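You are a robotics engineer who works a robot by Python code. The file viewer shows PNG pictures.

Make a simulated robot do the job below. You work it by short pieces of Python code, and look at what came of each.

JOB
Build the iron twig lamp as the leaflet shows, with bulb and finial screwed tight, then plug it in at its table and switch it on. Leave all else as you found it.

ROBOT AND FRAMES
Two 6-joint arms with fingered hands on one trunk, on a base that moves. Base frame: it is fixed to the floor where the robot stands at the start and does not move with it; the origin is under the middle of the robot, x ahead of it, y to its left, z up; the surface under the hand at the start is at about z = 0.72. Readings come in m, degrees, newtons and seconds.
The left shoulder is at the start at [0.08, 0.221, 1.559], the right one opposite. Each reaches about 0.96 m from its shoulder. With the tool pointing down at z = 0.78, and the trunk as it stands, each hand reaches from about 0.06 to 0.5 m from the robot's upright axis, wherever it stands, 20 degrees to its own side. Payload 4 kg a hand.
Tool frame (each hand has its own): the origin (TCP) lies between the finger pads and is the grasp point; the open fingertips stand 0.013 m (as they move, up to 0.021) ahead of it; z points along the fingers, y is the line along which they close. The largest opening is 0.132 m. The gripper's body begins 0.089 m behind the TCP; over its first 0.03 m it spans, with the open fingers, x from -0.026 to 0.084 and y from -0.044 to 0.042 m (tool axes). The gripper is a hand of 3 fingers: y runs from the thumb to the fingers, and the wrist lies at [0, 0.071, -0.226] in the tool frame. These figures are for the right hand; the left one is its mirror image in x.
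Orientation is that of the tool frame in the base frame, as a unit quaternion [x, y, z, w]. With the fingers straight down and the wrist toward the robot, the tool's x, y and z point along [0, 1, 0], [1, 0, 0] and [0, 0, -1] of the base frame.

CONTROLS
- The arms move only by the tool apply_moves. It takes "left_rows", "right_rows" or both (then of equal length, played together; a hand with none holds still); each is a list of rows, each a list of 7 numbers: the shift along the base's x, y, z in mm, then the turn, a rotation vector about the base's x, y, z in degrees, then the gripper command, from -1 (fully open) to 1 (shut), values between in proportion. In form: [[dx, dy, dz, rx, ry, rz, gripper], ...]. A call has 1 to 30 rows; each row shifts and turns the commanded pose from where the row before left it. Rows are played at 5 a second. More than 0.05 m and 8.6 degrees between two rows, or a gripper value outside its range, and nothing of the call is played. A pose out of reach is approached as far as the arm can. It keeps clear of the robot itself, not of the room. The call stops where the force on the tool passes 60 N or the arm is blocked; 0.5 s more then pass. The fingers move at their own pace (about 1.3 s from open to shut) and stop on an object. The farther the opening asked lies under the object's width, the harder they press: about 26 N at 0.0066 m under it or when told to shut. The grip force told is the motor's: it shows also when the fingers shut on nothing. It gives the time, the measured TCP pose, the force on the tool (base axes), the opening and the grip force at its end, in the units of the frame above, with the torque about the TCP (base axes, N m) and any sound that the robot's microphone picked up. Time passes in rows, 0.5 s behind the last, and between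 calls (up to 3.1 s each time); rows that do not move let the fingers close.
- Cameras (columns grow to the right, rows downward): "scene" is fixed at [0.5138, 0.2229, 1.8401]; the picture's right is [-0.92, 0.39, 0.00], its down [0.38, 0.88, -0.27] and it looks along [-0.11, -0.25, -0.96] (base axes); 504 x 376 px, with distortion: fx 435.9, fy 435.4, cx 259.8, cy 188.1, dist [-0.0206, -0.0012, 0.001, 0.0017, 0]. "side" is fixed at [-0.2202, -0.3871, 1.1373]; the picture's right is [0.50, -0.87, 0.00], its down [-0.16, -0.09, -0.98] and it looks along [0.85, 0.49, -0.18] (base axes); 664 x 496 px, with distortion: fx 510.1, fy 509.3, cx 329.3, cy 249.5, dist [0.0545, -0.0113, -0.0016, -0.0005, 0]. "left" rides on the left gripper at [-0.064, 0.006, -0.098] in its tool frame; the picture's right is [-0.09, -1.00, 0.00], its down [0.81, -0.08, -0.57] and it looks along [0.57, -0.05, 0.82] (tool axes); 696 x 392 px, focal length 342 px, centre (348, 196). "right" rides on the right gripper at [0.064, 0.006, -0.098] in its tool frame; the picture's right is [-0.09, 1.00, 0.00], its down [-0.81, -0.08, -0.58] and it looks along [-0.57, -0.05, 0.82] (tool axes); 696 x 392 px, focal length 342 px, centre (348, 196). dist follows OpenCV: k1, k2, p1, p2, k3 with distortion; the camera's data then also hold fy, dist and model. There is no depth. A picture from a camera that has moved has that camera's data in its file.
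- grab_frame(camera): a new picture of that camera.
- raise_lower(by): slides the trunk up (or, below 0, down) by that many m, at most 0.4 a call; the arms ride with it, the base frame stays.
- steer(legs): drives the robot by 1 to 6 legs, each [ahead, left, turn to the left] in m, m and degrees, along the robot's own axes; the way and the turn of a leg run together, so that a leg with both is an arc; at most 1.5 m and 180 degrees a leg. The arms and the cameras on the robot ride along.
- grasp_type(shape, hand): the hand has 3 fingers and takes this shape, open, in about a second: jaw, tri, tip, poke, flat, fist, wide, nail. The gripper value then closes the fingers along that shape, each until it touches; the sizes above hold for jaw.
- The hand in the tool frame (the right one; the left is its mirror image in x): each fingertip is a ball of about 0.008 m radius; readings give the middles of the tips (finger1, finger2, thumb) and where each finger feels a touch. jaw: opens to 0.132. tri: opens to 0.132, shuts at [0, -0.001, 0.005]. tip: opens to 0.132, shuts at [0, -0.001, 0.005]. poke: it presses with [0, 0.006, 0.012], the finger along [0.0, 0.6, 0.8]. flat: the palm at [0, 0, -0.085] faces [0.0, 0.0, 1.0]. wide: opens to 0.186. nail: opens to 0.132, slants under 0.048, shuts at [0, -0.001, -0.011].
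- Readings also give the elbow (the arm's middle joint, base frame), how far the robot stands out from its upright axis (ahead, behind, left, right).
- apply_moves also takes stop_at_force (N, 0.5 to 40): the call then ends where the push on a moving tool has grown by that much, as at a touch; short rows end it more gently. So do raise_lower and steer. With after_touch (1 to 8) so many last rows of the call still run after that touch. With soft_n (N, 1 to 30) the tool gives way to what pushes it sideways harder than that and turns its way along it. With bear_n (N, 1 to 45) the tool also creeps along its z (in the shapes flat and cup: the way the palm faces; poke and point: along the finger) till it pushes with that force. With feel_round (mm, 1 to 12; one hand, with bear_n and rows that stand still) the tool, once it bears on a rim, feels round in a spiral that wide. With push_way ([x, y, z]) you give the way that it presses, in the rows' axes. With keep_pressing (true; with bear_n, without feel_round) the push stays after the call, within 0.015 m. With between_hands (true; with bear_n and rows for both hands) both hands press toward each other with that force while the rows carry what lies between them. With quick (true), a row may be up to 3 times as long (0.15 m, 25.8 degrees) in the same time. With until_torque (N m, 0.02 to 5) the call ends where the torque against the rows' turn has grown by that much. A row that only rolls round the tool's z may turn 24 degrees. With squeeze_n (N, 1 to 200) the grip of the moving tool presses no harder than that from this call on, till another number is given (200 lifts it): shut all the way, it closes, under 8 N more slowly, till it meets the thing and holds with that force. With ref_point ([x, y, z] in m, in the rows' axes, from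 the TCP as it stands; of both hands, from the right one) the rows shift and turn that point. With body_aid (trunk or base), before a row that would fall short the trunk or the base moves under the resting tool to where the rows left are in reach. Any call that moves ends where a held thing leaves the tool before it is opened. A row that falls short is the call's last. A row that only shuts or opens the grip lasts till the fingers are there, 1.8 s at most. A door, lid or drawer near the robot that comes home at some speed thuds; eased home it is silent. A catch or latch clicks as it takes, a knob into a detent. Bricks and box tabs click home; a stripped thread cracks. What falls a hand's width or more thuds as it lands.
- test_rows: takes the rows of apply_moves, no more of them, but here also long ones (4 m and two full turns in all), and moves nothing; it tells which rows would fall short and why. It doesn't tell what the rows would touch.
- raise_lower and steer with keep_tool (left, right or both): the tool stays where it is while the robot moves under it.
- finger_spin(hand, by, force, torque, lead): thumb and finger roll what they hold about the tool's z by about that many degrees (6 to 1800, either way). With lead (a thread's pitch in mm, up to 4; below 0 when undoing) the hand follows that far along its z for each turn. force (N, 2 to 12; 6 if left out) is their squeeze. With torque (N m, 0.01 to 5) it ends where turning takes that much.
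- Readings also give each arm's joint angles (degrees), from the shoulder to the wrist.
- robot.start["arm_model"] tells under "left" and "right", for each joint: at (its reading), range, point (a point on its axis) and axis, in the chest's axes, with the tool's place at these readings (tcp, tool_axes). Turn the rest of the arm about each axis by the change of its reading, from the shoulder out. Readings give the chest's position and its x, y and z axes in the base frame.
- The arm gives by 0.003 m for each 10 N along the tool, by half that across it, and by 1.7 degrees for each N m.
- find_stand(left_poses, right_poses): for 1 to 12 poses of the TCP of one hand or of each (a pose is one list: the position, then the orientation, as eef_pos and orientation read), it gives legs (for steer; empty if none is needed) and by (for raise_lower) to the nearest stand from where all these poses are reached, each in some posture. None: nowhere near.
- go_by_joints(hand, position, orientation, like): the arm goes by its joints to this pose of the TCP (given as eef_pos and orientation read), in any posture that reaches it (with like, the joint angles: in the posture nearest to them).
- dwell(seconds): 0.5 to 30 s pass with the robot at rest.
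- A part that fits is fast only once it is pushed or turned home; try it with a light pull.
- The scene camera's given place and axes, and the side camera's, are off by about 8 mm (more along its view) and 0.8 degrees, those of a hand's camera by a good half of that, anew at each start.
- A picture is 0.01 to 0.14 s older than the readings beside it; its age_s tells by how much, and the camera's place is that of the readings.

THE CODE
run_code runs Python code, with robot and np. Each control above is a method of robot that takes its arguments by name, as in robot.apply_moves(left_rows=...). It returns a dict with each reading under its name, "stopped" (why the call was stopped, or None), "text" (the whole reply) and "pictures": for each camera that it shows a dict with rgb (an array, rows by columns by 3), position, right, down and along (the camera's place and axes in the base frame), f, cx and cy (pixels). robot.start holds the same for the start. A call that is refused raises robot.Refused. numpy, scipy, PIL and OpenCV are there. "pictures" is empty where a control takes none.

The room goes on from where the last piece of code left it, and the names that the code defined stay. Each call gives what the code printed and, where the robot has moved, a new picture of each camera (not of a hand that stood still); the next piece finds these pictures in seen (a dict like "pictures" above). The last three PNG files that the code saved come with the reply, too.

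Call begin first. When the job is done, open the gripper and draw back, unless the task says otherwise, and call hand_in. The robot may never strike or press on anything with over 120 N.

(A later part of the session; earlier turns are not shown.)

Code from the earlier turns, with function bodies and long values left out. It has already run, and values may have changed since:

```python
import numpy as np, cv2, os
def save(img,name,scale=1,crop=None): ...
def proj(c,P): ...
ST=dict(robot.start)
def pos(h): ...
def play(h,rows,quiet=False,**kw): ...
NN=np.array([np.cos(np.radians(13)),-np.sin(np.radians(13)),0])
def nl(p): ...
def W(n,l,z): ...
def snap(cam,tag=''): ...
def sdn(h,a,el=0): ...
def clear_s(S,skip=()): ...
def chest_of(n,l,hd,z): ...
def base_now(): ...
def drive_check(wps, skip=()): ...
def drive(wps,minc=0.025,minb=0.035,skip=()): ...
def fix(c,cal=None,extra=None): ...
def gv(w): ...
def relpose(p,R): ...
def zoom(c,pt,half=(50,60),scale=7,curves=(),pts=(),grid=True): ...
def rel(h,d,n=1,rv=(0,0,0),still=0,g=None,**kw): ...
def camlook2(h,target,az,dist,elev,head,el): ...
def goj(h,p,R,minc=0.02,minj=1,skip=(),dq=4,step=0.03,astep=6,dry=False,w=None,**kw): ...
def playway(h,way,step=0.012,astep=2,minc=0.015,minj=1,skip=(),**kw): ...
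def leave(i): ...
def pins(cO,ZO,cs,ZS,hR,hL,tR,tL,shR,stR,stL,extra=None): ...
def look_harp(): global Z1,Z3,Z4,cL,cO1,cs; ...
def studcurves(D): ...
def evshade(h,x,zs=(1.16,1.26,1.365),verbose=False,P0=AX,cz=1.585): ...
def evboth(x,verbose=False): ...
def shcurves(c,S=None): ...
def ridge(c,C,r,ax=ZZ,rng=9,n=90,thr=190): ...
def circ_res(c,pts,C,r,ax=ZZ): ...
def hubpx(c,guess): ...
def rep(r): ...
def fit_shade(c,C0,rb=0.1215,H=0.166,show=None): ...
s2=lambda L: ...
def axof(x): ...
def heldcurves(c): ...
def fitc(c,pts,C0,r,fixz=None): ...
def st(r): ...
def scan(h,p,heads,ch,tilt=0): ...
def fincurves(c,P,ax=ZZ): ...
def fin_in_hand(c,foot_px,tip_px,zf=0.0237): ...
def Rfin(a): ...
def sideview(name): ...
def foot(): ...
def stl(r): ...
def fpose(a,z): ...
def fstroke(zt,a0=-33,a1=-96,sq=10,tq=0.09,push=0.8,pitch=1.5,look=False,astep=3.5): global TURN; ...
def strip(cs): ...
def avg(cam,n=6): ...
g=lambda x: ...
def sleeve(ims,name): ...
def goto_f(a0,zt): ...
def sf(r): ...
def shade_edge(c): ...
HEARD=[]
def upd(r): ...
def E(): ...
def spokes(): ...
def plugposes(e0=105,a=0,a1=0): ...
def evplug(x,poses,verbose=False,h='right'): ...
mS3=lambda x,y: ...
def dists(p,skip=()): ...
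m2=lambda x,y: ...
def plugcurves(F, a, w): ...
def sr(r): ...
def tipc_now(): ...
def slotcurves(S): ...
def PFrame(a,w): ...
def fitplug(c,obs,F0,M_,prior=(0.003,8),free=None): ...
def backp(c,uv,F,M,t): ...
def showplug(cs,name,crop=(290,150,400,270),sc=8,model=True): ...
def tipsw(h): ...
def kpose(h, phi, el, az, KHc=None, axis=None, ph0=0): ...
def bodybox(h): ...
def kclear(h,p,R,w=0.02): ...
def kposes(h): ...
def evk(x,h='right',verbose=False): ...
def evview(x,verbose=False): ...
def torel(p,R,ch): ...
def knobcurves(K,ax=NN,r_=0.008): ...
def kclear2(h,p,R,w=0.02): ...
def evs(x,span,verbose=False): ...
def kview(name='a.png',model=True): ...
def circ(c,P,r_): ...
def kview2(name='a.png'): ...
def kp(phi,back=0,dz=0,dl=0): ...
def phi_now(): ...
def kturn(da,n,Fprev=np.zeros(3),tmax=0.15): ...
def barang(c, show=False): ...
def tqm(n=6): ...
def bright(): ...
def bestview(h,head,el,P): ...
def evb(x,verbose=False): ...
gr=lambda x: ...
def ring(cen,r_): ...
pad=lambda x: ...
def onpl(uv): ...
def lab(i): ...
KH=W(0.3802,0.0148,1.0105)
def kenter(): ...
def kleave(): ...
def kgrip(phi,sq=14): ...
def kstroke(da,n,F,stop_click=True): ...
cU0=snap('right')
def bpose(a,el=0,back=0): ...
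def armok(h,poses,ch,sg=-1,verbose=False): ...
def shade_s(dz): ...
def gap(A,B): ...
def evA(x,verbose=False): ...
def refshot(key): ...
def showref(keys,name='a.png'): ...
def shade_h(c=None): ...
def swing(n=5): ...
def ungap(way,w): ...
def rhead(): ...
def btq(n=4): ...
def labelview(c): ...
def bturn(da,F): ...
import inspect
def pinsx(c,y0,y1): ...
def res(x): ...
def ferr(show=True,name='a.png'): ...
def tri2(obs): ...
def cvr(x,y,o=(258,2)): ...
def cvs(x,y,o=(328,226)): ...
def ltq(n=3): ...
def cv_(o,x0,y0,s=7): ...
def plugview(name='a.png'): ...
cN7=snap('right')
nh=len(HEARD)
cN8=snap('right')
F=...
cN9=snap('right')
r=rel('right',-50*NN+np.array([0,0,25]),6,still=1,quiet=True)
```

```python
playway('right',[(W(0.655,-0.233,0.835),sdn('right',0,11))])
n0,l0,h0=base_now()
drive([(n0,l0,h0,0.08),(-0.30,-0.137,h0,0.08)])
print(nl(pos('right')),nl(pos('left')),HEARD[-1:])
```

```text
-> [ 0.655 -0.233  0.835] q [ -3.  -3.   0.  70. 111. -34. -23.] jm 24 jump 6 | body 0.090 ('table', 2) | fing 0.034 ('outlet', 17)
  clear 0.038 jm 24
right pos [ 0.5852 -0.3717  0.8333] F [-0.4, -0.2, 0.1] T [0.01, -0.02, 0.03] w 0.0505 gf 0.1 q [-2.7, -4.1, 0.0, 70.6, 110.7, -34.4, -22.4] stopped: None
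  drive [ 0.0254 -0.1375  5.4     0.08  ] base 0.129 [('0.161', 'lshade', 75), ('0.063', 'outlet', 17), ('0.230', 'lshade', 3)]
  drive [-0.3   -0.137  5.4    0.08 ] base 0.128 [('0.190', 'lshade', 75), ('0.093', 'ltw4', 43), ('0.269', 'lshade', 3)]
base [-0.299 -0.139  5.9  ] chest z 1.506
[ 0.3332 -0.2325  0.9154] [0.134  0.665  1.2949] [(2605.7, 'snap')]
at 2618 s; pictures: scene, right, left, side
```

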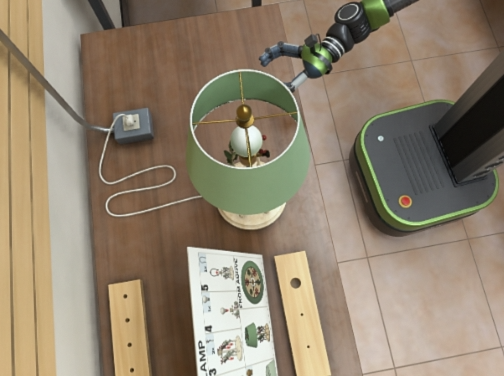

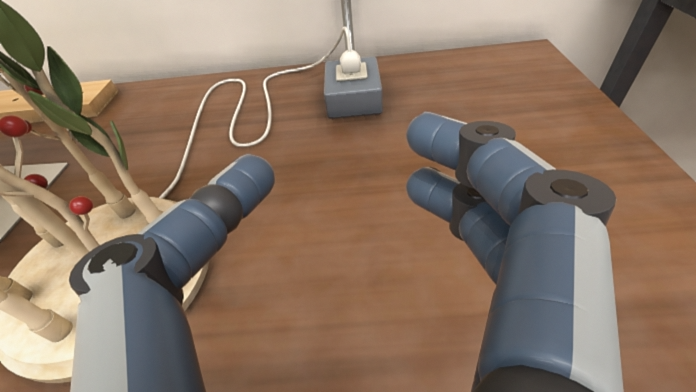

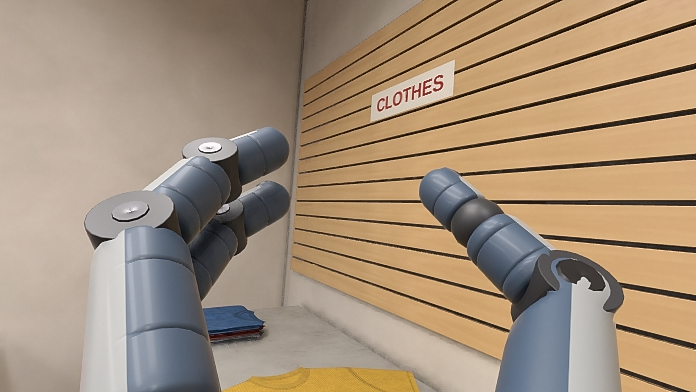

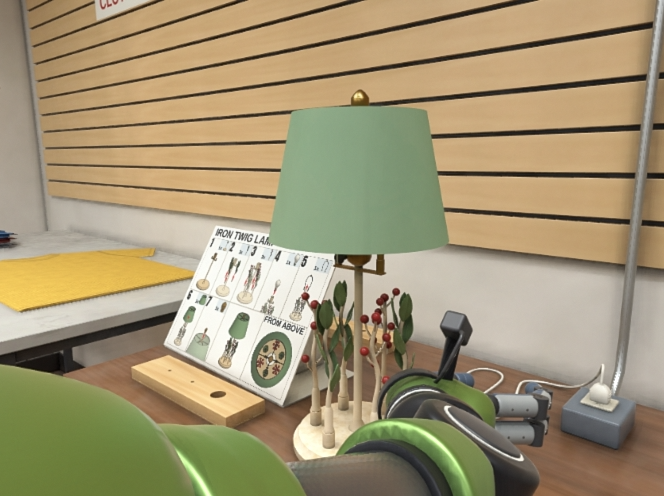

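```python
chK=chest_of(-0.302,0.339,-2,1.28)
pT,RT=relpose(*torel(W(0.215,-0.01,1.0),sdn('right',-5,-15),chK));print(nl(pT))
r=play('right',[[0,0,0,0,0,0,gv(0.028)]]*2,quiet=True)
c,m=goj('right',pT,RT,dry=True)
if c>0.06 and m>2:
    goj('right',pT,RT)
    n0,l0,h0=base_now()
    print(drive_check([(n0,l0,-2,0),(-0.302,0.339,-2,0),(-0.302,0.339,-2,1.28-ST['chest position'][2])]))
```

```text
[ 0.2645 -0.4129  1.2251]
-> [ 0.34  -0.248  0.943] q [  1.  -4.   0.  73. 110. -38. -21.] jm 23 jump 2 | body 0.169 ('lshade', 3) | fing 0.129 ('lshade', 41) 
  -> [ 0.344 -0.265  0.972] q [  4.  -5.   0.  77. 109. -41. -19.] jm 22 jump 2 | body 0.172 ('lshade', 5) | fing 0.127 ('lshade', 41) 
  -> [ 0.264 -0.413  1.225] q [ 36. -14.   0. 116.  98. -72.  -1.] jm 13 jump 2 | body 0.205 ('green', 11) | fing 0.298 ('green', 31)
  clear 0.131 jm 13
-> [ 0.34  -0.248  0.943] q [  1.  -4.   0.  73. 110. -38. -21.] jm 23 jump 2 | body 0.169 ('lshade', 3) | fing 0.129 ('lshade', 41) 
  -> [ 0.344 -0.265  0.972] q [  4.  -5.   0.  77. 109. -41. -19.] jm 22 jump 2 | body 0.172 ('lshade', 5) | fing 0.127 ('lshade', 41) 
  -> [ 0.264 -0.413  1.225] q [ 36. -14.   0. 116.  98. -72.  -1.] jm 13 jump 2 | body 0.205 ('green', 11) | fing 0.298 ('green', 31)
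  clear 0.131 jm 13
right pos [ 0.1651 -0.4615  1.2263] F [0.0, -0.4, 0.6] T [0.02, -0.01, 0.0] w 0.028 gf 0.1 q [36.7, -14.5, 0.0, 116.9, 98.0, -72.8, -0.2] stopped: None
  drive [-0.299  -0.1389 -2.      0.    ] base 0.134 [('0.338', 'grey', 63), ('0.195', 'green', 61), ('0.395', 'rear', 3)]
  drive [-0.302  0.339 -2.     0.   ] base 0.133 [('0.305', 'grey', 63), ('0.102', 'lshade', 32), ('0.393', 'rear', 3)]
  drive [-0.302   0.339  -2.     -0.2253] base 0.133 [('0.083', 'grey', 63), ('0.064', 'lshade', 32), ('0.267', 'rear', 3)]
(0.06354286304359694, np.float64(0.13342258600096135))
at 2625 s; pictures: scene, right, side
```

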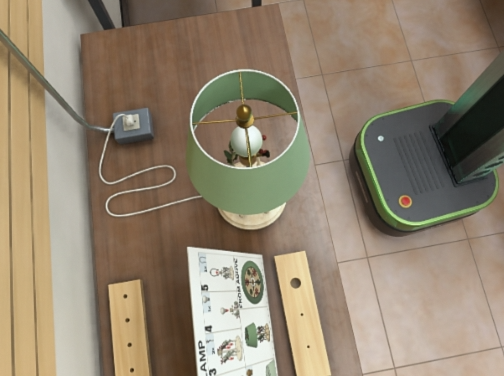

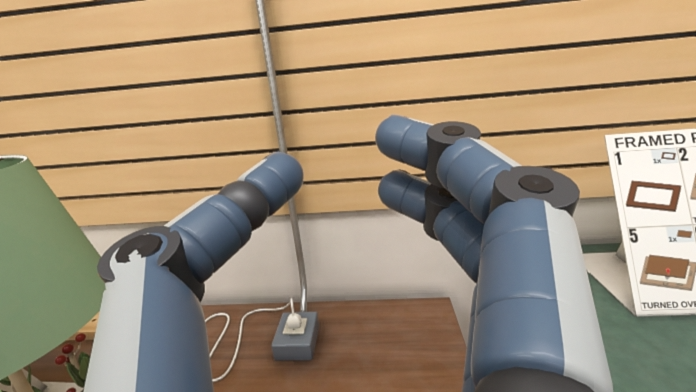

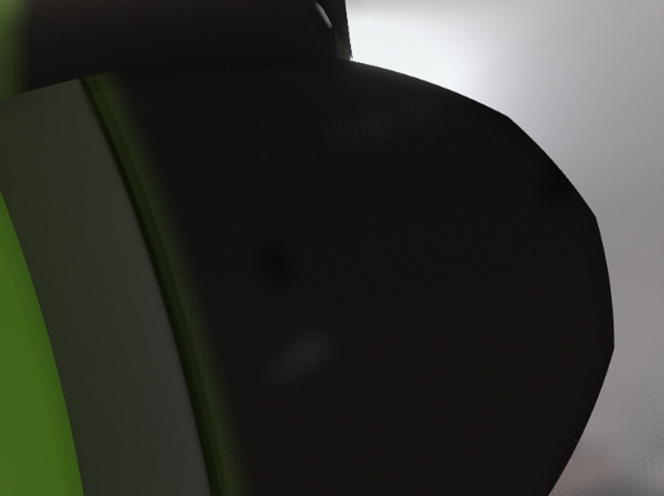

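```python
n0,l0,h0=base_now()
drive([(n0,l0,-2,0),(-0.302,0.339,-2,0)])
n0,l0,h0=base_now()
drive([(n0,l0,h0,1.28-ST['chest position'][2])],minc=0.04)
print(nl(pos('right')),nl(pos('left')),HEARD[-1:],ST['right_contact_force'],ST['left_contact_force'])
```

```text
drive [-0.299  -0.1389 -2.      0.    ] base 0.134 [('0.338', 'grey', 63), ('0.195', 'green', 61), ('0.395', 'rear', 3)]
  drive [-0.302  0.339 -2.     0.   ] base 0.133 [('0.305', 'grey', 63), ('0.102', 'lshade', 32), ('0.393', 'rear', 3)]
base [-0.298  0.334 -2.2  ] chest z 1.5063
  drive [-0.2976  0.3341 -2.2    -0.2263] base 0.137 [('0.082', 'grey', 63), ('0.061', 'lshade', 32), ('0.270', 'rear', 3)]
base [-0.298  0.334 -2.2  ] chest z 1.2823
[ 0.2214 -0.0139  1.0022] [0.2385 1.0723 1.0681] [(2605.7, 'snap')] [-0.2, -0.6, 0.2] [0.4, -0.1, -0.4]
at 2633 s; pictures: scene, right, left, side
```

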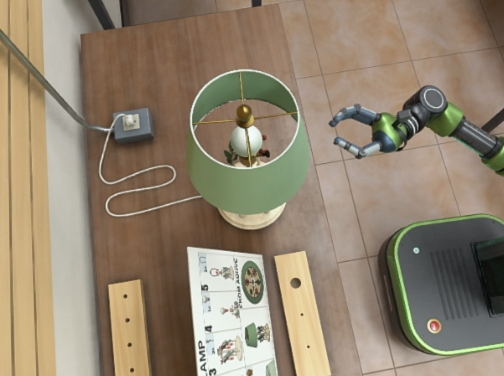

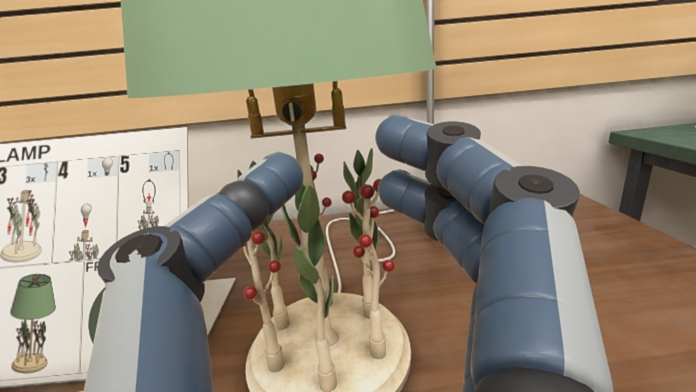

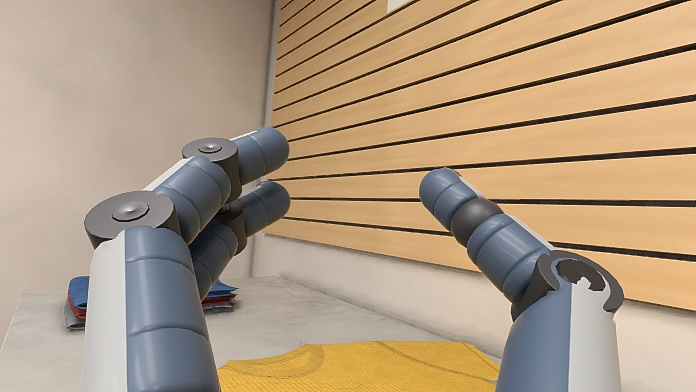

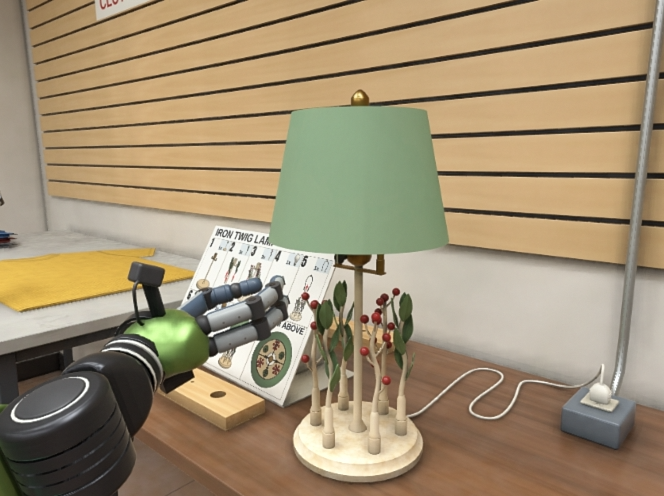

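```python
playway('right',[kp(-8,0.14,-0.016),kp(-8,0.11,-0.016)])
cK0=snap('right')
im,_=zoom(cK0,KH,half=(70,50),scale=8,curves=[proj(fix(cK0),x) for x in knobcurves(KH)]);save(g(im),'a.png')
pV,RV_=camlook2('left',KH,-80,0.29,0,-66,-13);print(nl(pV))
print(goj('left',pV,RV_,dry=True))
cOff=dict(scene=snap('scene'),side=snap('side'));print(bright())
```

```text
-> [0.266 0.013 0.993] q [ 25. -11.   0. 112.  94. -59. -11.] jm 13 jump 2 | body 0.126 ('lshade', 1) | fing 0.033 ('lshade', 0)
  clear 0.037 jm 11
right pos [ 0.2609 -0.046   0.9925] F [0.0, 0.1, 0.1] T [0.01, 0.02, 0.0] w 0.028 gf 0.1 q [25.8, -12.3, 0.0, 112.5, 94.5, -59.5, -11.2] stopped: None
crop origin 244 55 scale 8
[0.3691 0.1976 0.9702]
  -> [0.483 0.492 1.011] q [ 12.  29.   0.  59. 107. -81. -24.] jm 34 jump 1 | body 0.068 ('grey', 11) | fing 0.067 ('leaflet', 0) 
  -> [0.475 0.438 1.004] q [  8.  29.   0.  58. 106. -83. -22.] jm 32 jump 1 | body 0.070 ('grey', 11) | fing 0.067 ('leaflet', 0) 
  -> [0.369 0.198 0.97 ] q [-11.  33.   0.  52. 100. -95. -13.] jm 20 jump 1 | body 0.112 ('lbase', 11) | fing 0.077 ('lshade', 34)
  clear 0.068 jm 20
(0.06802182028787862, 20.32350429814184)
148.29375
at 2635 s; pictures: scene, right, side, a.png
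```

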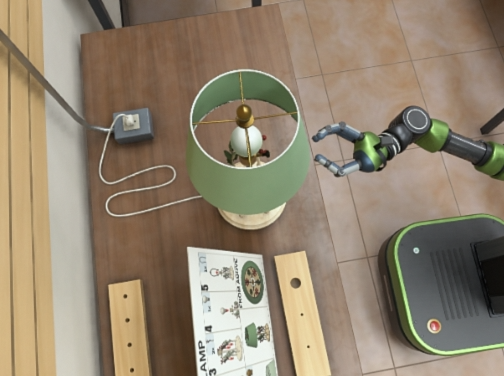

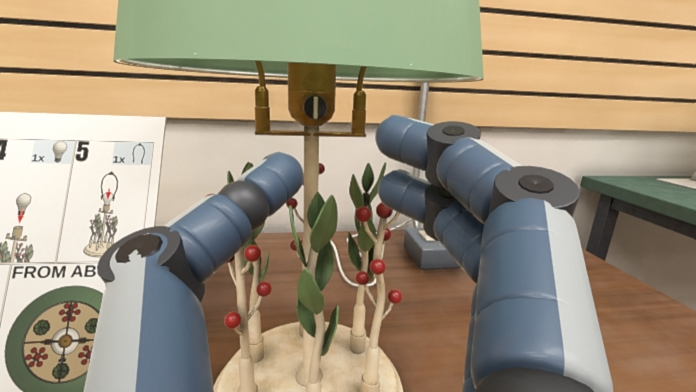

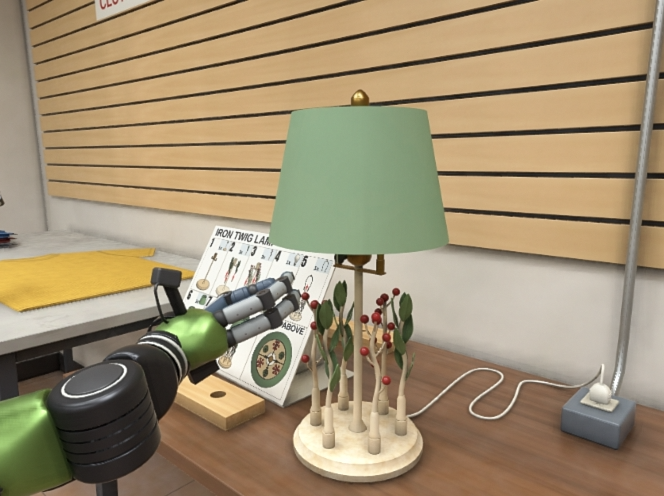

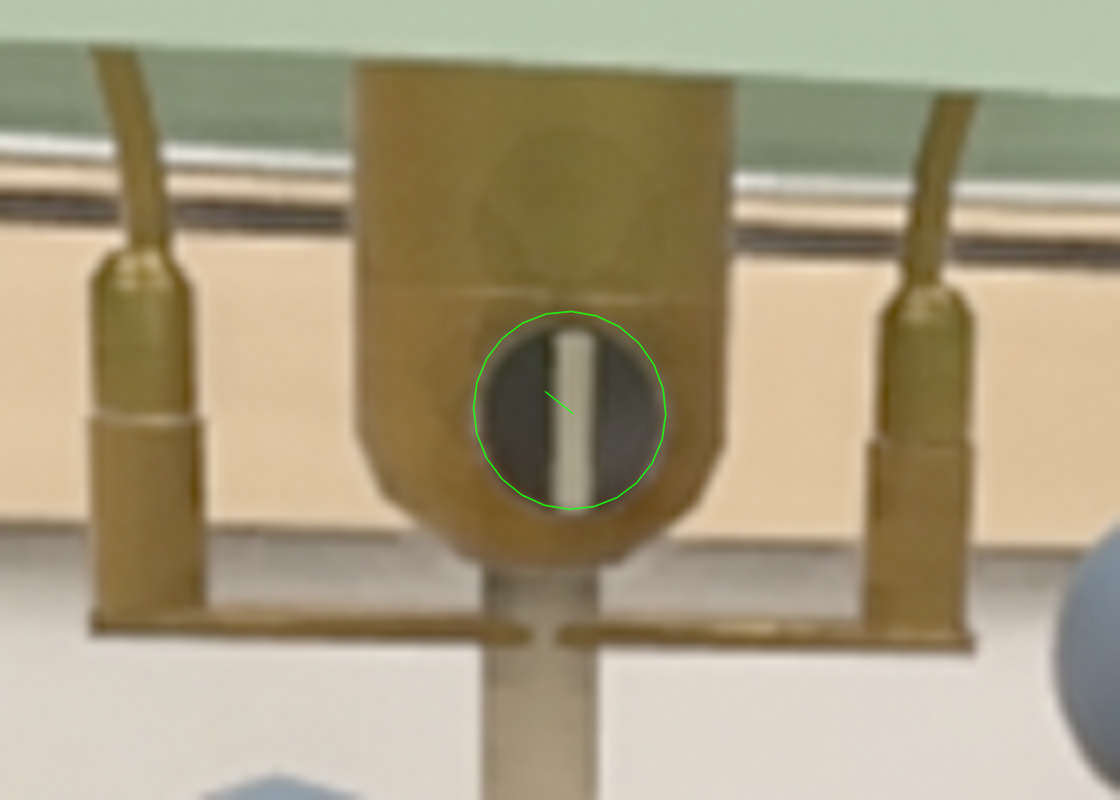

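```python
goj('left',pV,RV_,minc=0.04)
kenter()
cA,cB=kview();print(HEARD[-1:],nl(pos('right')))
```

```text
-> [0.483 0.492 1.011] q [ 12.  29.   0.  59. 107. -81. -24.] jm 34 jump 1 | body 0.068 ('grey', 11) | fing 0.067 ('leaflet', 0) 
  -> [0.475 0.438 1.004] q [  8.  29.   0.  58. 106. -83. -22.] jm 32 jump 1 | body 0.070 ('grey', 11) | fing 0.067 ('leaflet', 0) 
  -> [0.369 0.198 0.97 ] q [-11.  33.   0.  52. 100. -95. -13.] jm 20 jump 1 | body 0.112 ('lbase', 11) | fing 0.077 ('lshade', 34)
  clear 0.068 jm 20
left pos [0.4028 0.11   0.9712] F [0.3, -0.6, 0.0] T [0.0, 0.04, 0.02] w 0.0495 gf 0.0 q [-10.7, 31.3, 0.0, 54.9, 99.8, -94.5, -11.6] stopped: None
  -> [0.321 0.013 0.997] q [ 21.  -4.   0. 106.  92. -55. -10.] jm 21 jump 2 | body 0.073 ('lshade', 3) | fing 0.011 ('lshade', 0) 
  -> [0.375 0.013 1.009] q [ 18.   4.   0.  99.  91. -52.  -8.] jm 30 jump 1 | body 0.019 ('lshade', 3) | fing 0.014 ('lshade', 10)
  clear 0.015 jm 17
right pos [ 0.3698 -0.0705  1.009 ] F [0.4, -0.4, 0.9] T [0.02, 0.04, -0.01] w 0.028 gf 0.1 q [18.2, 3.2, 0.0, 99.8, 90.9, -52.0, -8.3] stopped: None
crop origin 223 92 scale 4
crop origin 354 16 scale 4
[(2605.7, 'snap')] [0.3762 0.0145 1.009 ]
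at 2650 s; pictures: scene, right, left, side, a.png
```

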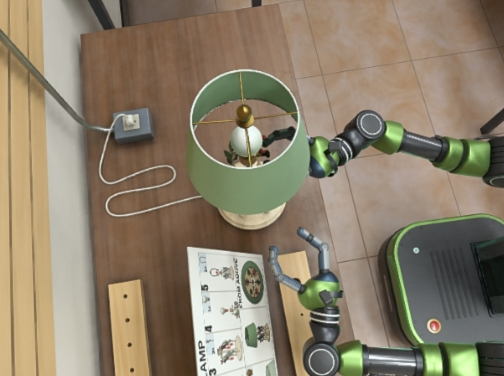

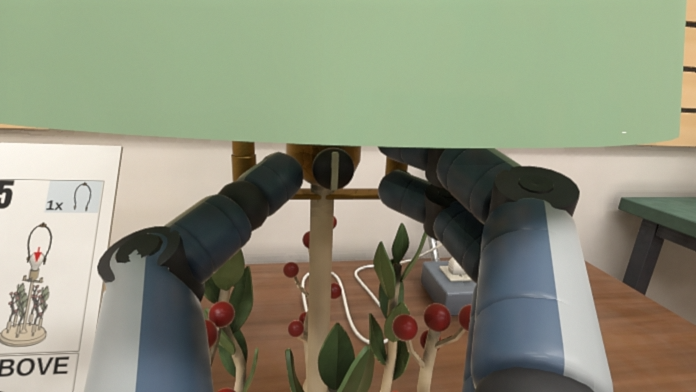

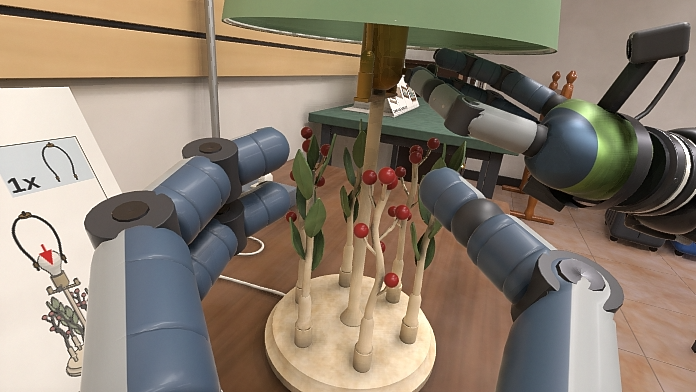

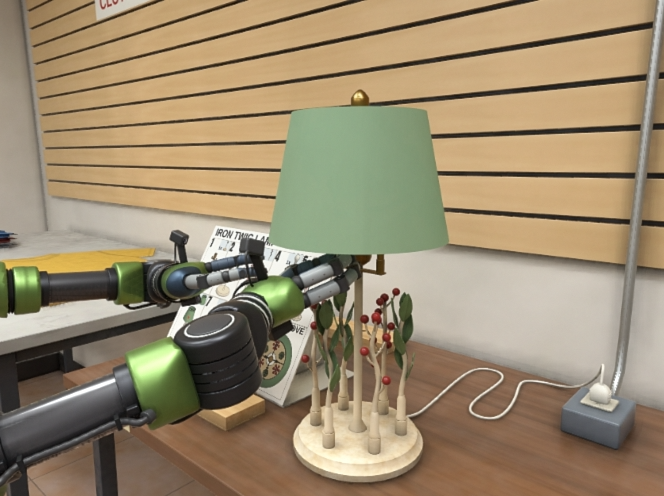

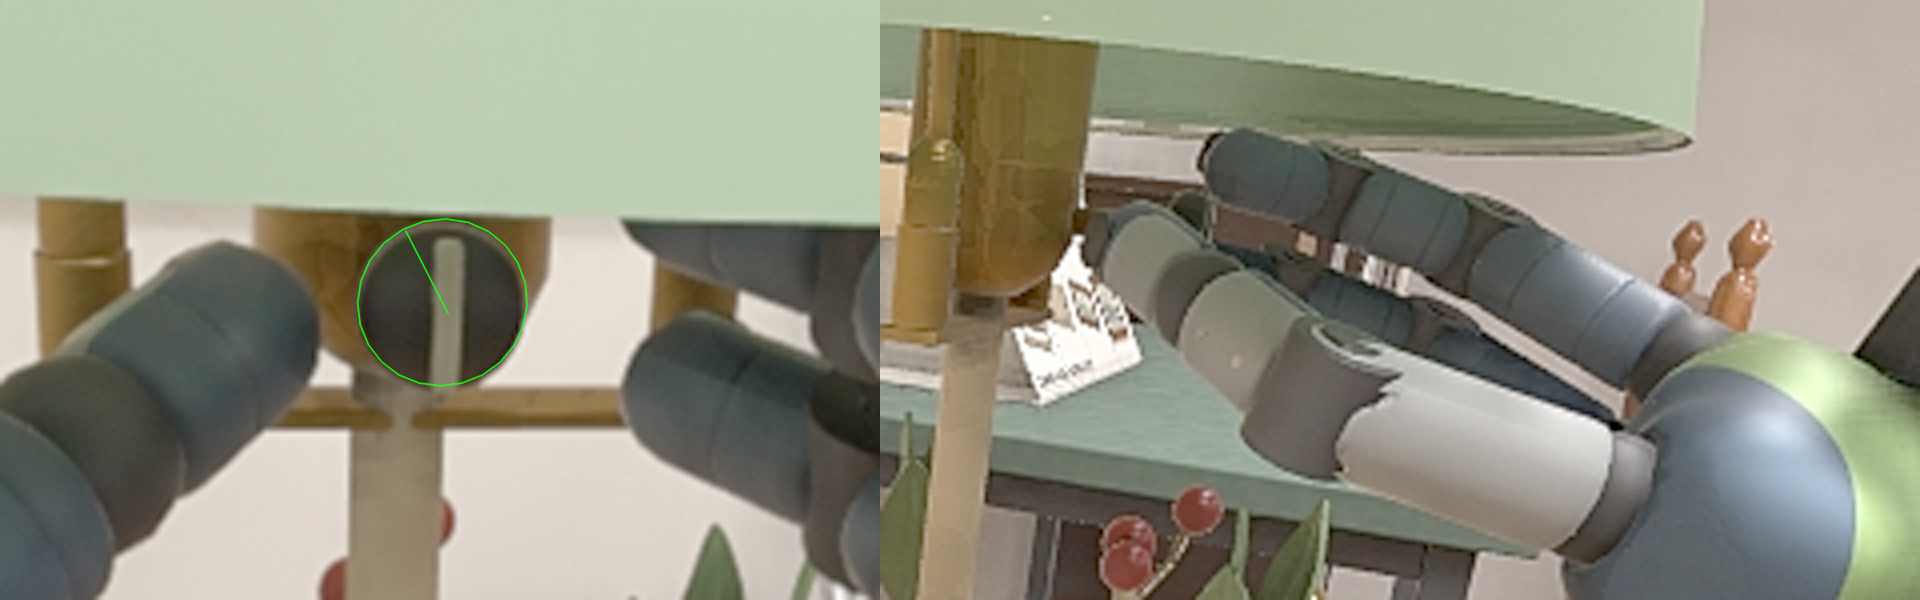

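```python
F=kgrip(-34)
F=kstroke(+6,9,F)
print(HEARD[-2:])
```

```text
-> [0.375 0.013 1.01 ] q [ 20.   4.   0. 100.  82. -56. -12.] jm 31 jump 3 | body 0.018 ('lshade', 3) | fing 0.011 ('lshade', 11) 
  -> [0.375 0.013 1.01 ] q [ 21.   5.   0. 101.  73. -60. -17.] jm 32 jump 2 | body 0.020 ('lshade', 3) | fing 0.006 ('lshade', 11)
  clear 0.010 jm 31
right pos [ 0.3668 -0.0732  1.0105] F [0.4, 0.4, -0.1] T [-0.02, -0.04, 0.01] w 0.028 gf 0.0 q [21.6, 5.0, 0.0, 101.9, 73.5, -60.8, -17.2] stopped: None
tcp [0.3764 0.0127 1.0107] F nl [ 0.53  0.54 -0.16] T [-0.01  0.01 -0.01] w 0.0084 6.1 None
tcp [0.3767 0.013  1.0105] F nl [ 1.68  1.54 -0.13] T [-0.01 -0.02  0.  ] w 0.0079 13.9 None
phi -28.5 F [2.87 1.4  0.02] tq 0.04 w 0.0078 ctr [-1.9  1.8 -0.7] clr [10. 21. 23. 22.] None
   bright 149
phi -22.2 F [0.53 2.35 0.18] tq 0.02 w 0.0079 ctr [-1.6  1.9 -0.6] clr [12. 20. 23. 28.] None
   bright 149
phi -16.2 F [-0.25  3.03  0.07] tq 0.04 w 0.0079 ctr [-1.5  2.  -0.5] clr [14. 20. 22. 28.] None
   bright 148
phi -10.5 F [-0.18  0.53 -0.36] tq 0.03 w 0.0079 ctr [-1.5  1.8 -0.2] clr [16. 20. 22. 25.] None
   bright 148
phi -4.1 F [ 0.15 -0.57  0.35] tq 0.00 w 0.0081 ctr [-1.5  1.9 -0.1] clr [17. 20. 21. 22.] None
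   bright 149
phi 1.8 F [0.42 0.36 0.84] tq 0.05 w 0.0076 ctr [-1.5  2.  -0. ] clr [19. 20. 20. 18.] None
   bright 148
phi 7.6 F [ 1.78 -0.28 -0.03] tq 0.02 w 0.0076 ctr [-2.   1.3  0.5] clr [20. 20. 19. 16.] None
   bright 149
phi 13.5 F [-0.31 -0.05  0.22] tq -0.00 w 0.0079 ctr [-1.8  1.4  0.7] clr [18. 20. 18. 13.] None
   bright 149
phi 19.7 F [-0.18  0.74  0.91] tq -0.01 w 0.0079 ctr [-1.7  1.3  0.8] clr [12. 20. 16. 10.] None
   bright 149
[(2530.4, 'snap'), (2605.7, 'snap')]
at 2665 s; pictures: scene, right, side, b.png
```

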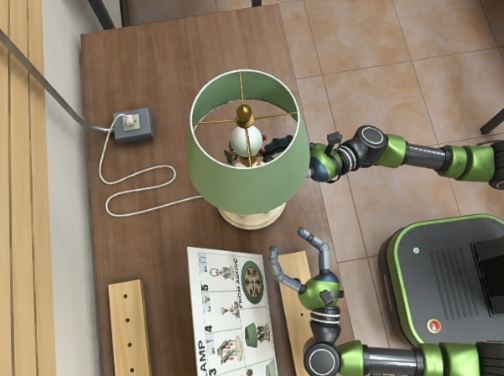

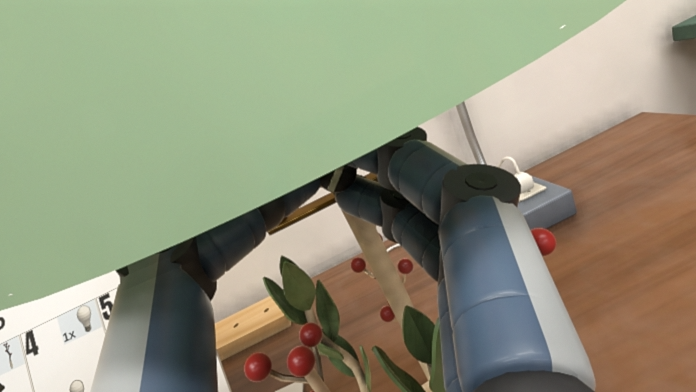

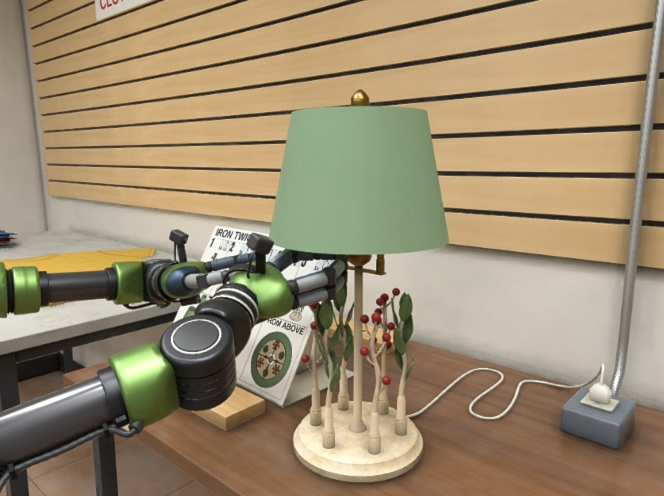

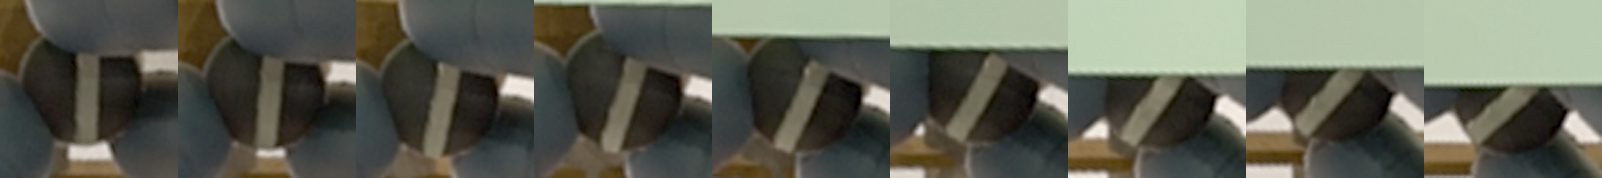

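```python
F=kgrip(-34)
c0_=snap('right');print(HEARD[-2:],bright())
F=kstroke(+6,9,F)
print(HEARD[-2:])
save(g(barang(c0_)),'a.png',2)
```

```text
-> [0.375 0.013 1.009] q [ 17.   3.   0.  99.  96. -50.  -7.] jm 30 jump 3 | body 0.019 ('lshade', 3) | fing 0.018 ('lshade', 11) 
  -> [0.375 0.013 1.01 ] q [ 21.   5.   0. 101.  73. -60. -17.] jm 32 jump 2 | body 0.020 ('lshade', 3) | fing 0.007 ('lshade', 11)
  clear 0.011 jm 29
right pos [ 0.3699 -0.0722  1.0103] F [0.7, -0.1, 1.1] T [0.03, -0.01, -0.02] w 0.0262 gf 0.2 q [21.3, 5.2, 0.0, 101.8, 73.4, -60.4, -16.8] stopped: None
tcp [0.3769 0.0135 1.0116] F nl [ 0.87  0.67 -0.06] T [ 0.03 -0.01 -0.03] w 0.0074 6.6 None
tcp [0.378  0.0133 1.0106] F nl [3.65 1.84 0.07] T [-0.02 -0.    0.01] w 0.0075 13.8 None
[(2530.4, 'snap'), (2605.7, 'snap')] 148.325
phi -28.1 F [3.08 1.64 0.22] tq -0.03 w 0.0077 ctr [1.6 0.5 0.1] clr [11. 17. 19. 21.] None
   bright 148
phi -22.3 F [0.29 1.08 0.72] tq 0.04 w 0.0069 ctr [2.8 1.3 1. ] clr [13. 16. 18. 27.] None
   bright 149
phi -16.0 F [ 0.32  1.19 -0.26] tq 0.02 w 0.0068 ctr [2.9 1.4 1.2] clr [14. 16. 18. 27.] None
   bright 149
phi -10.4 F [2.1  0.16 0.24] tq 0.03 w 0.0072 ctr [2.9 1.7 1.3] clr [16. 16. 17. 24.] None
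   bright 148
phi -4.2 F [1.87 0.49 1.77] tq -0.01 w 0.0071 ctr [1.2 1.6 1.1] clr [17. 17. 18. 21.] None
   bright 148
phi 1.7 F [0.62 0.47 1.32] tq 0.02 w 0.0066 ctr [1.7 1.5 1.5] clr [19. 17. 16. 19.] None
   bright 148
   ** heard click at 2682.0
phi 7.7 F [-0.43 -0.5   1.29] tq -0.03 w 0.0066 ctr [2.6 1.6 2.4] clr [19. 16. 14. 16.] None
   bright 148
[(2605.7, 'snap'), (2682.0, 'click')]
at 2682 s; pictures: scene, right, side, b.png, a.png
```

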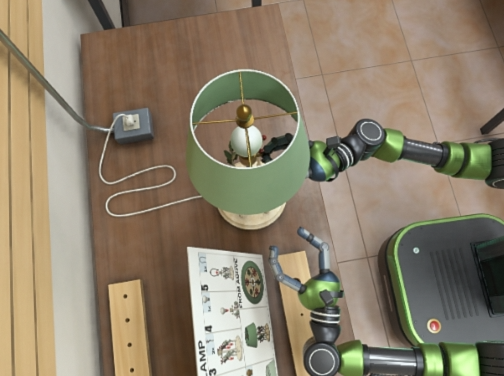

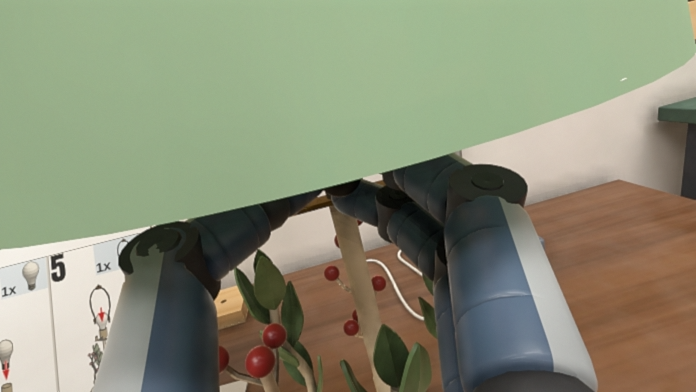

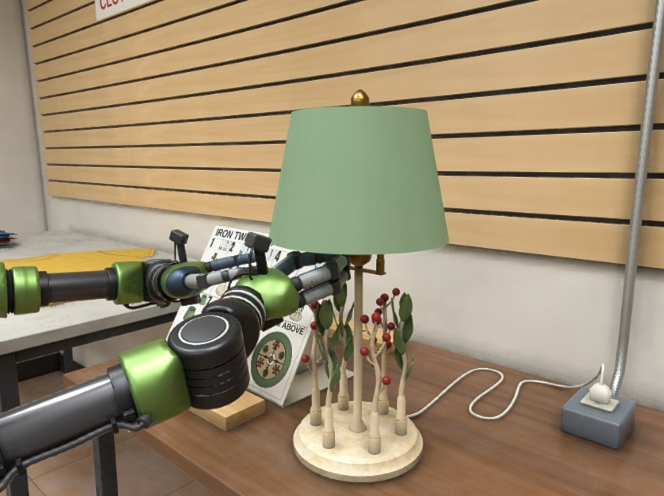

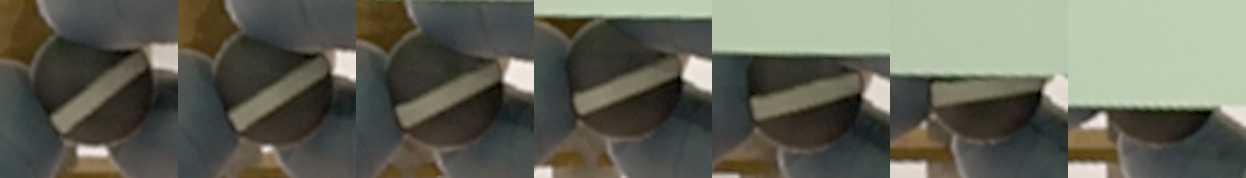

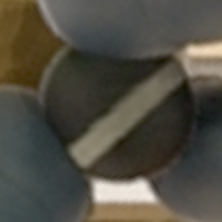

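```python
F=kgrip(-34)
c0_=snap('right');print(HEARD[-2:],bright())
F=kstroke(+5,4,F)
print(HEARD[-2:],tqm(4))
save(g(barang(c0_)),'a.png',2)
```

```text
-> [0.375 0.013 1.009] q [ 18.   3.   0.  99.  95. -50.  -7.] jm 30 jump 3 | body 0.017 ('lshade', 3) | fing 0.017 ('lshade', 11) 
  -> [0.375 0.013 1.01 ] q [ 21.   5.   0. 101.  73. -60. -17.] jm 32 jump 2 | body 0.020 ('lshade', 3) | fing 0.007 ('lshade', 11)
  clear 0.011 jm 30
right pos [ 0.3686 -0.0709  1.0099] F [-0.8, 0.0, -0.4] T [-0.01, 0.04, -0.02] w 0.0265 gf 0.0 q [21.4, 4.9, 0.0, 101.9, 73.6, -60.5, -16.9] stopped: None
tcp [0.3756 0.0134 1.0089] F nl [ 0.91  0.87 -0.17] T [0.03 0.01 0.02] w 0.0069 7.1 None
tcp [0.376  0.0136 1.0089] F nl [ 3.26  2.   -0.02] T [0.02 0.01 0.04] w 0.0067 13.7 None
[(2605.7, 'snap'), (2682.0, 'click')] 148.36458333333334
phi -28.7 F [ 0.95  2.42 -0.39] tq -0.01 w 0.0068 ctr [-0.4  1.8 -1.4] clr [11. 19. 22. 21.] None
   bright 148
phi -23.8 F [0.45 1.95 0.17] tq 0.05 w 0.0058 ctr [-1.   2.3 -1. ] clr [12. 19. 22. 26.] None
   bright 148
phi -18.7 F [0.88 1.8  0.09] tq 0.09 w 0.0057 ctr [-0.9  2.9 -0.7] clr [13. 19. 22. 29.] None
   bright 148
phi -13.8 F [ 0.26  1.74 -0.01] tq 0.10 w 0.0058 ctr [0.4 3.3 0.9] clr [14. 18. 20. 26.] None
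   bright 148
[(2605.7, 'snap'), (2682.0, 'click')] [-0.105 -0.065 -0.01 ]
at 2698 s; pictures: scene, right, side, b.png, a.png
```

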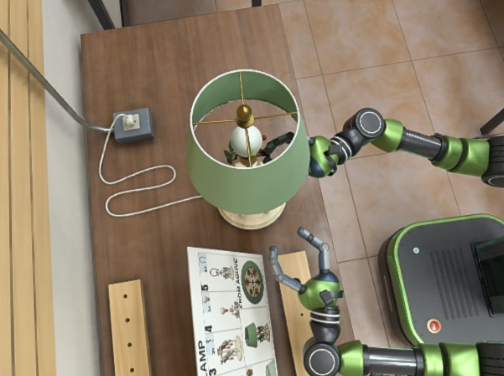

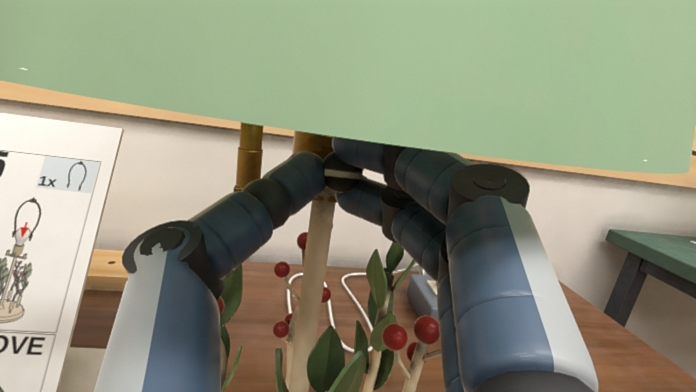

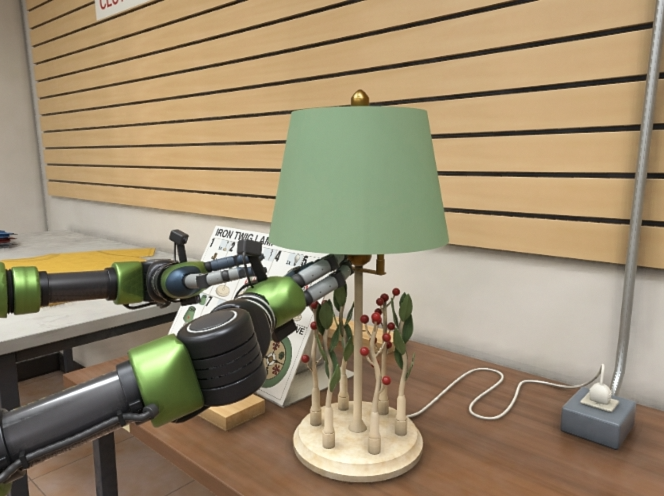

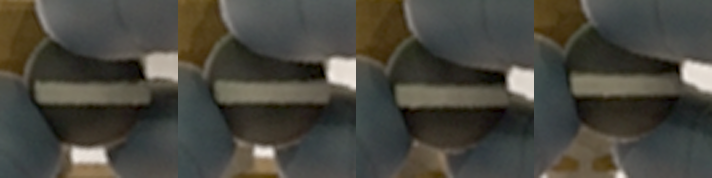

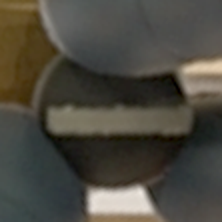

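```python
kleave()
cOn=dict(scene=snap('scene'),side=snap('side'));cK1=snap('right');print(bright(),HEARD[-2:],shade_edge(cOn['side']),shade_h(cOn['side']))
a=np.hstack([cOff['scene']['rgb'][60:240,170:330],cOn['scene']['rgb'][60:240,170:330]])
save(a,'a.png',5)
im,_=zoom(cK1,KH,half=(70,50),scale=6);save(g(im),'b.png')
for k,sl in (('scene',(slice(130,150),slice(232,240))),('scene',(slice(175,200),slice(220,280))),('side',(slice(130,230),slice(310,410))),('side',(slice(440,470),slice(330,400)))):
    print(k,cOff[k]['rgb'][sl].mean((0,1)).round(1),cOn[k]['rgb'][sl].mean((0,1)).round(1))
```

```text
-> [0.375 0.013 1.009] q [ 18.   4.   0.  99.  91. -52.  -9.] jm 31 jump 2 | body 0.019 ('lshade', 3) | fing 0.015 ('lshade', 11) 
  -> [0.291 0.013 0.993] q [ 23.  -8.   0. 109.  93. -57. -11.] jm 19 jump 2 | body 0.088 ('lshade', 3) | fing 0.012 ('lshade', 0) 
  -> [0.246 0.013 0.993] q [ 27. -14.   0. 115.  94. -61. -11.] jm 13 jump 2 | body 0.117 ('lshade', 1) | fing 0.026 ('lshade', 0)
  clear 0.016 jm 13
right pos [ 0.2417 -0.0427  0.9944] F [-0.6, 0.2, 0.2] T [-0.05, 0.0, 0.01] w 0.0291 gf 0.1 q [27.8, -14.9, 0.0, 115.6, 94.0, -61.8, -10.4] stopped: None
148.21875 [(2605.7, 'snap'), (2682.0, 'click')] 252.7719298245614 (108, 252, 144)
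crop origin 243 57 scale 6
scene [149.7 156.5 138.8] [149.6 156.3 138.5]
scene [124.6 145.5 107.7] [123.  144.2 107. ]
side [140.3 164.9 131. ] [140.3 164.9 130.9]
side [234.5 219.1 185.4] [234.6 219.2 185.6]
at 2706 s; pictures: scene, right, side, a.png, b.png
```

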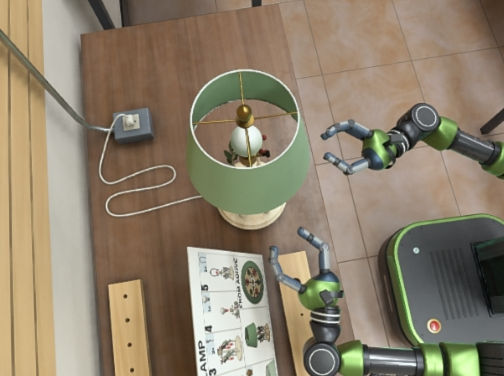

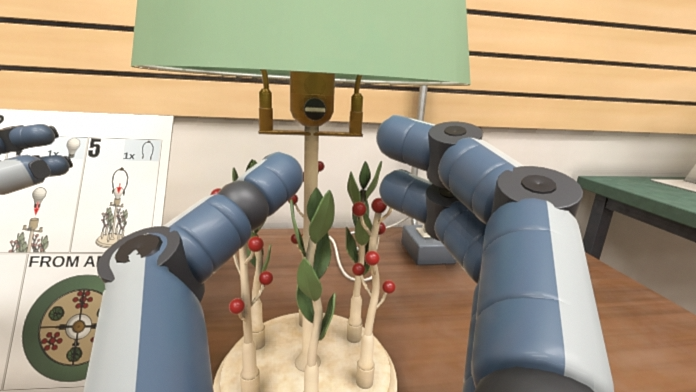

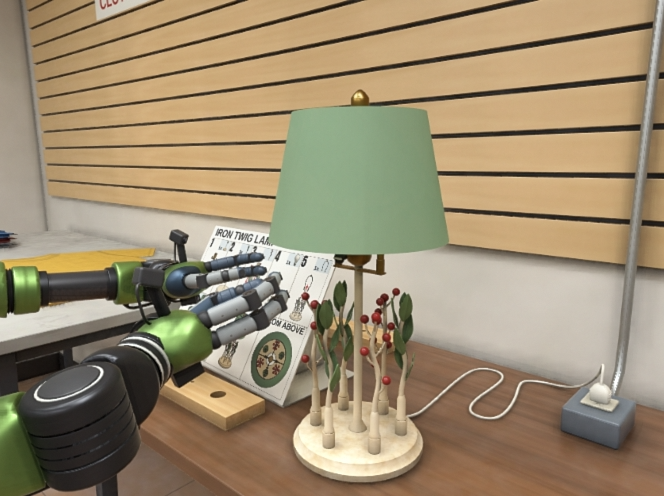

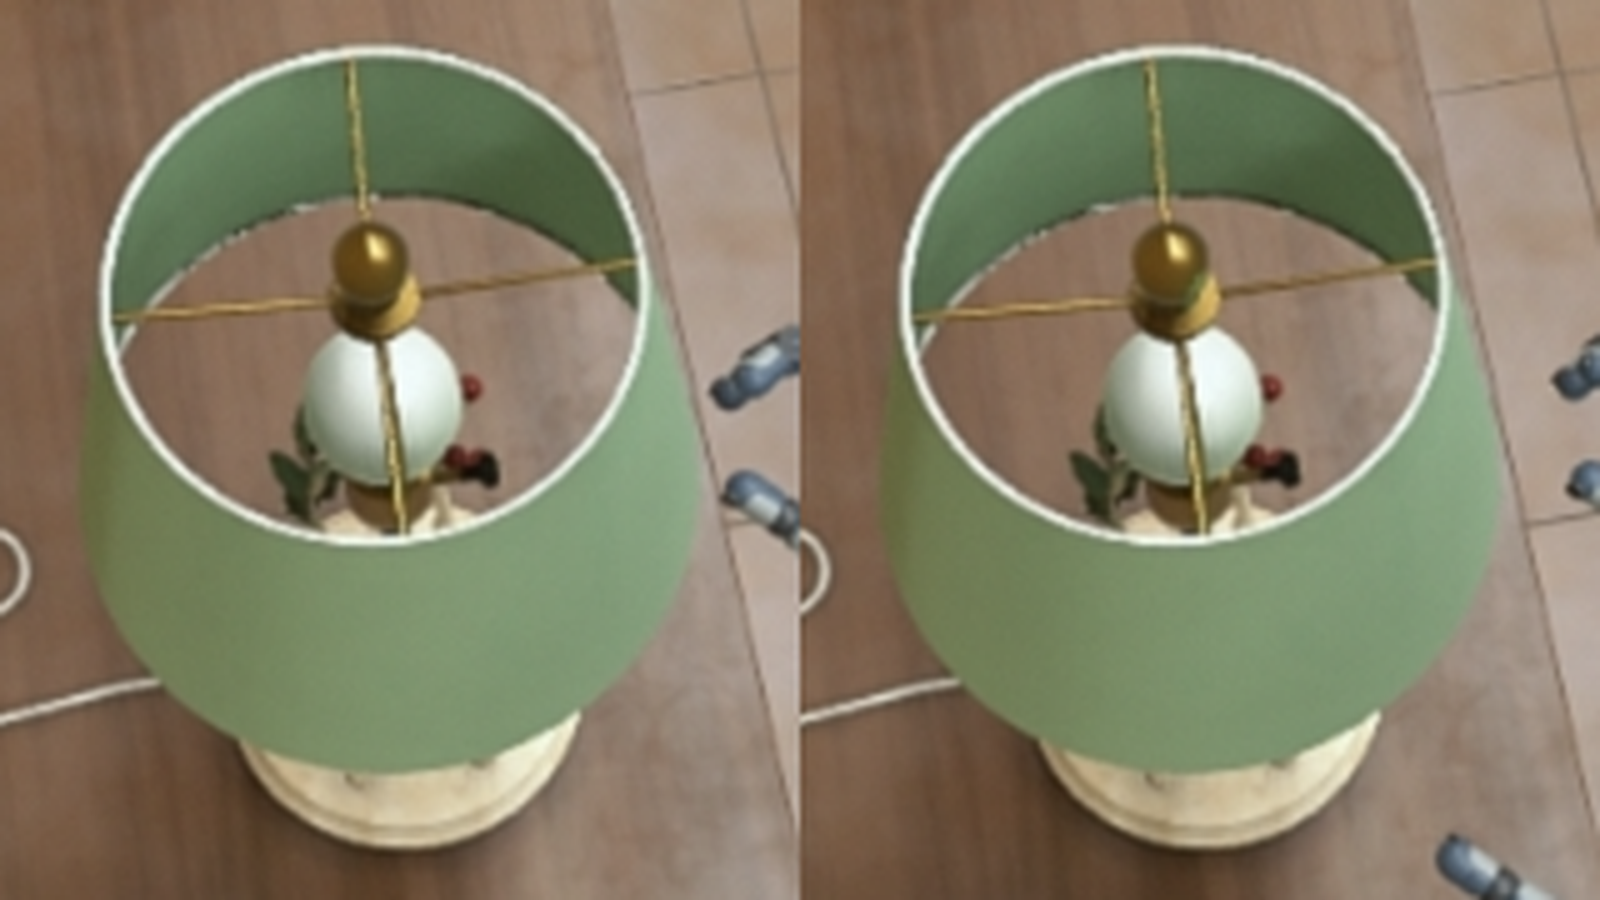

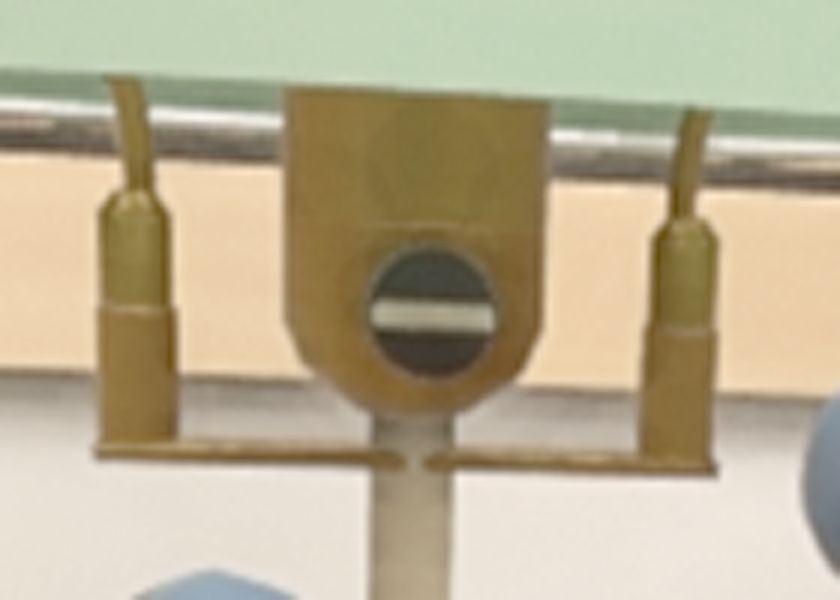

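```python
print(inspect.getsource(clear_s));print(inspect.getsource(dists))
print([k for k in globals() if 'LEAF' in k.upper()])
cl=snap('left');save(cl['rgb'],'a.png',6,(0,90,130,392))
save(cK1['rgb'],'b.png',6,(40,110,190,290))
```

```text
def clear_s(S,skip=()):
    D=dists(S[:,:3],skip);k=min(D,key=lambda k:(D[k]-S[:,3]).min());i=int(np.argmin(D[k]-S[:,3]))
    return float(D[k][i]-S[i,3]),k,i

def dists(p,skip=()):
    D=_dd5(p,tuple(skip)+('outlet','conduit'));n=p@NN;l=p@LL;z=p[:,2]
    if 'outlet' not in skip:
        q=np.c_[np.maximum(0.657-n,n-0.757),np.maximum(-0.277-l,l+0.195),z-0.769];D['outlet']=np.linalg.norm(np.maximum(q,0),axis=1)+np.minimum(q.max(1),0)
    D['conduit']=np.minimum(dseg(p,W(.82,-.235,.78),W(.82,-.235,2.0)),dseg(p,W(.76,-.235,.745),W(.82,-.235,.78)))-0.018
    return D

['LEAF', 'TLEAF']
at 2706 s; pictures: a.png, b.png
```

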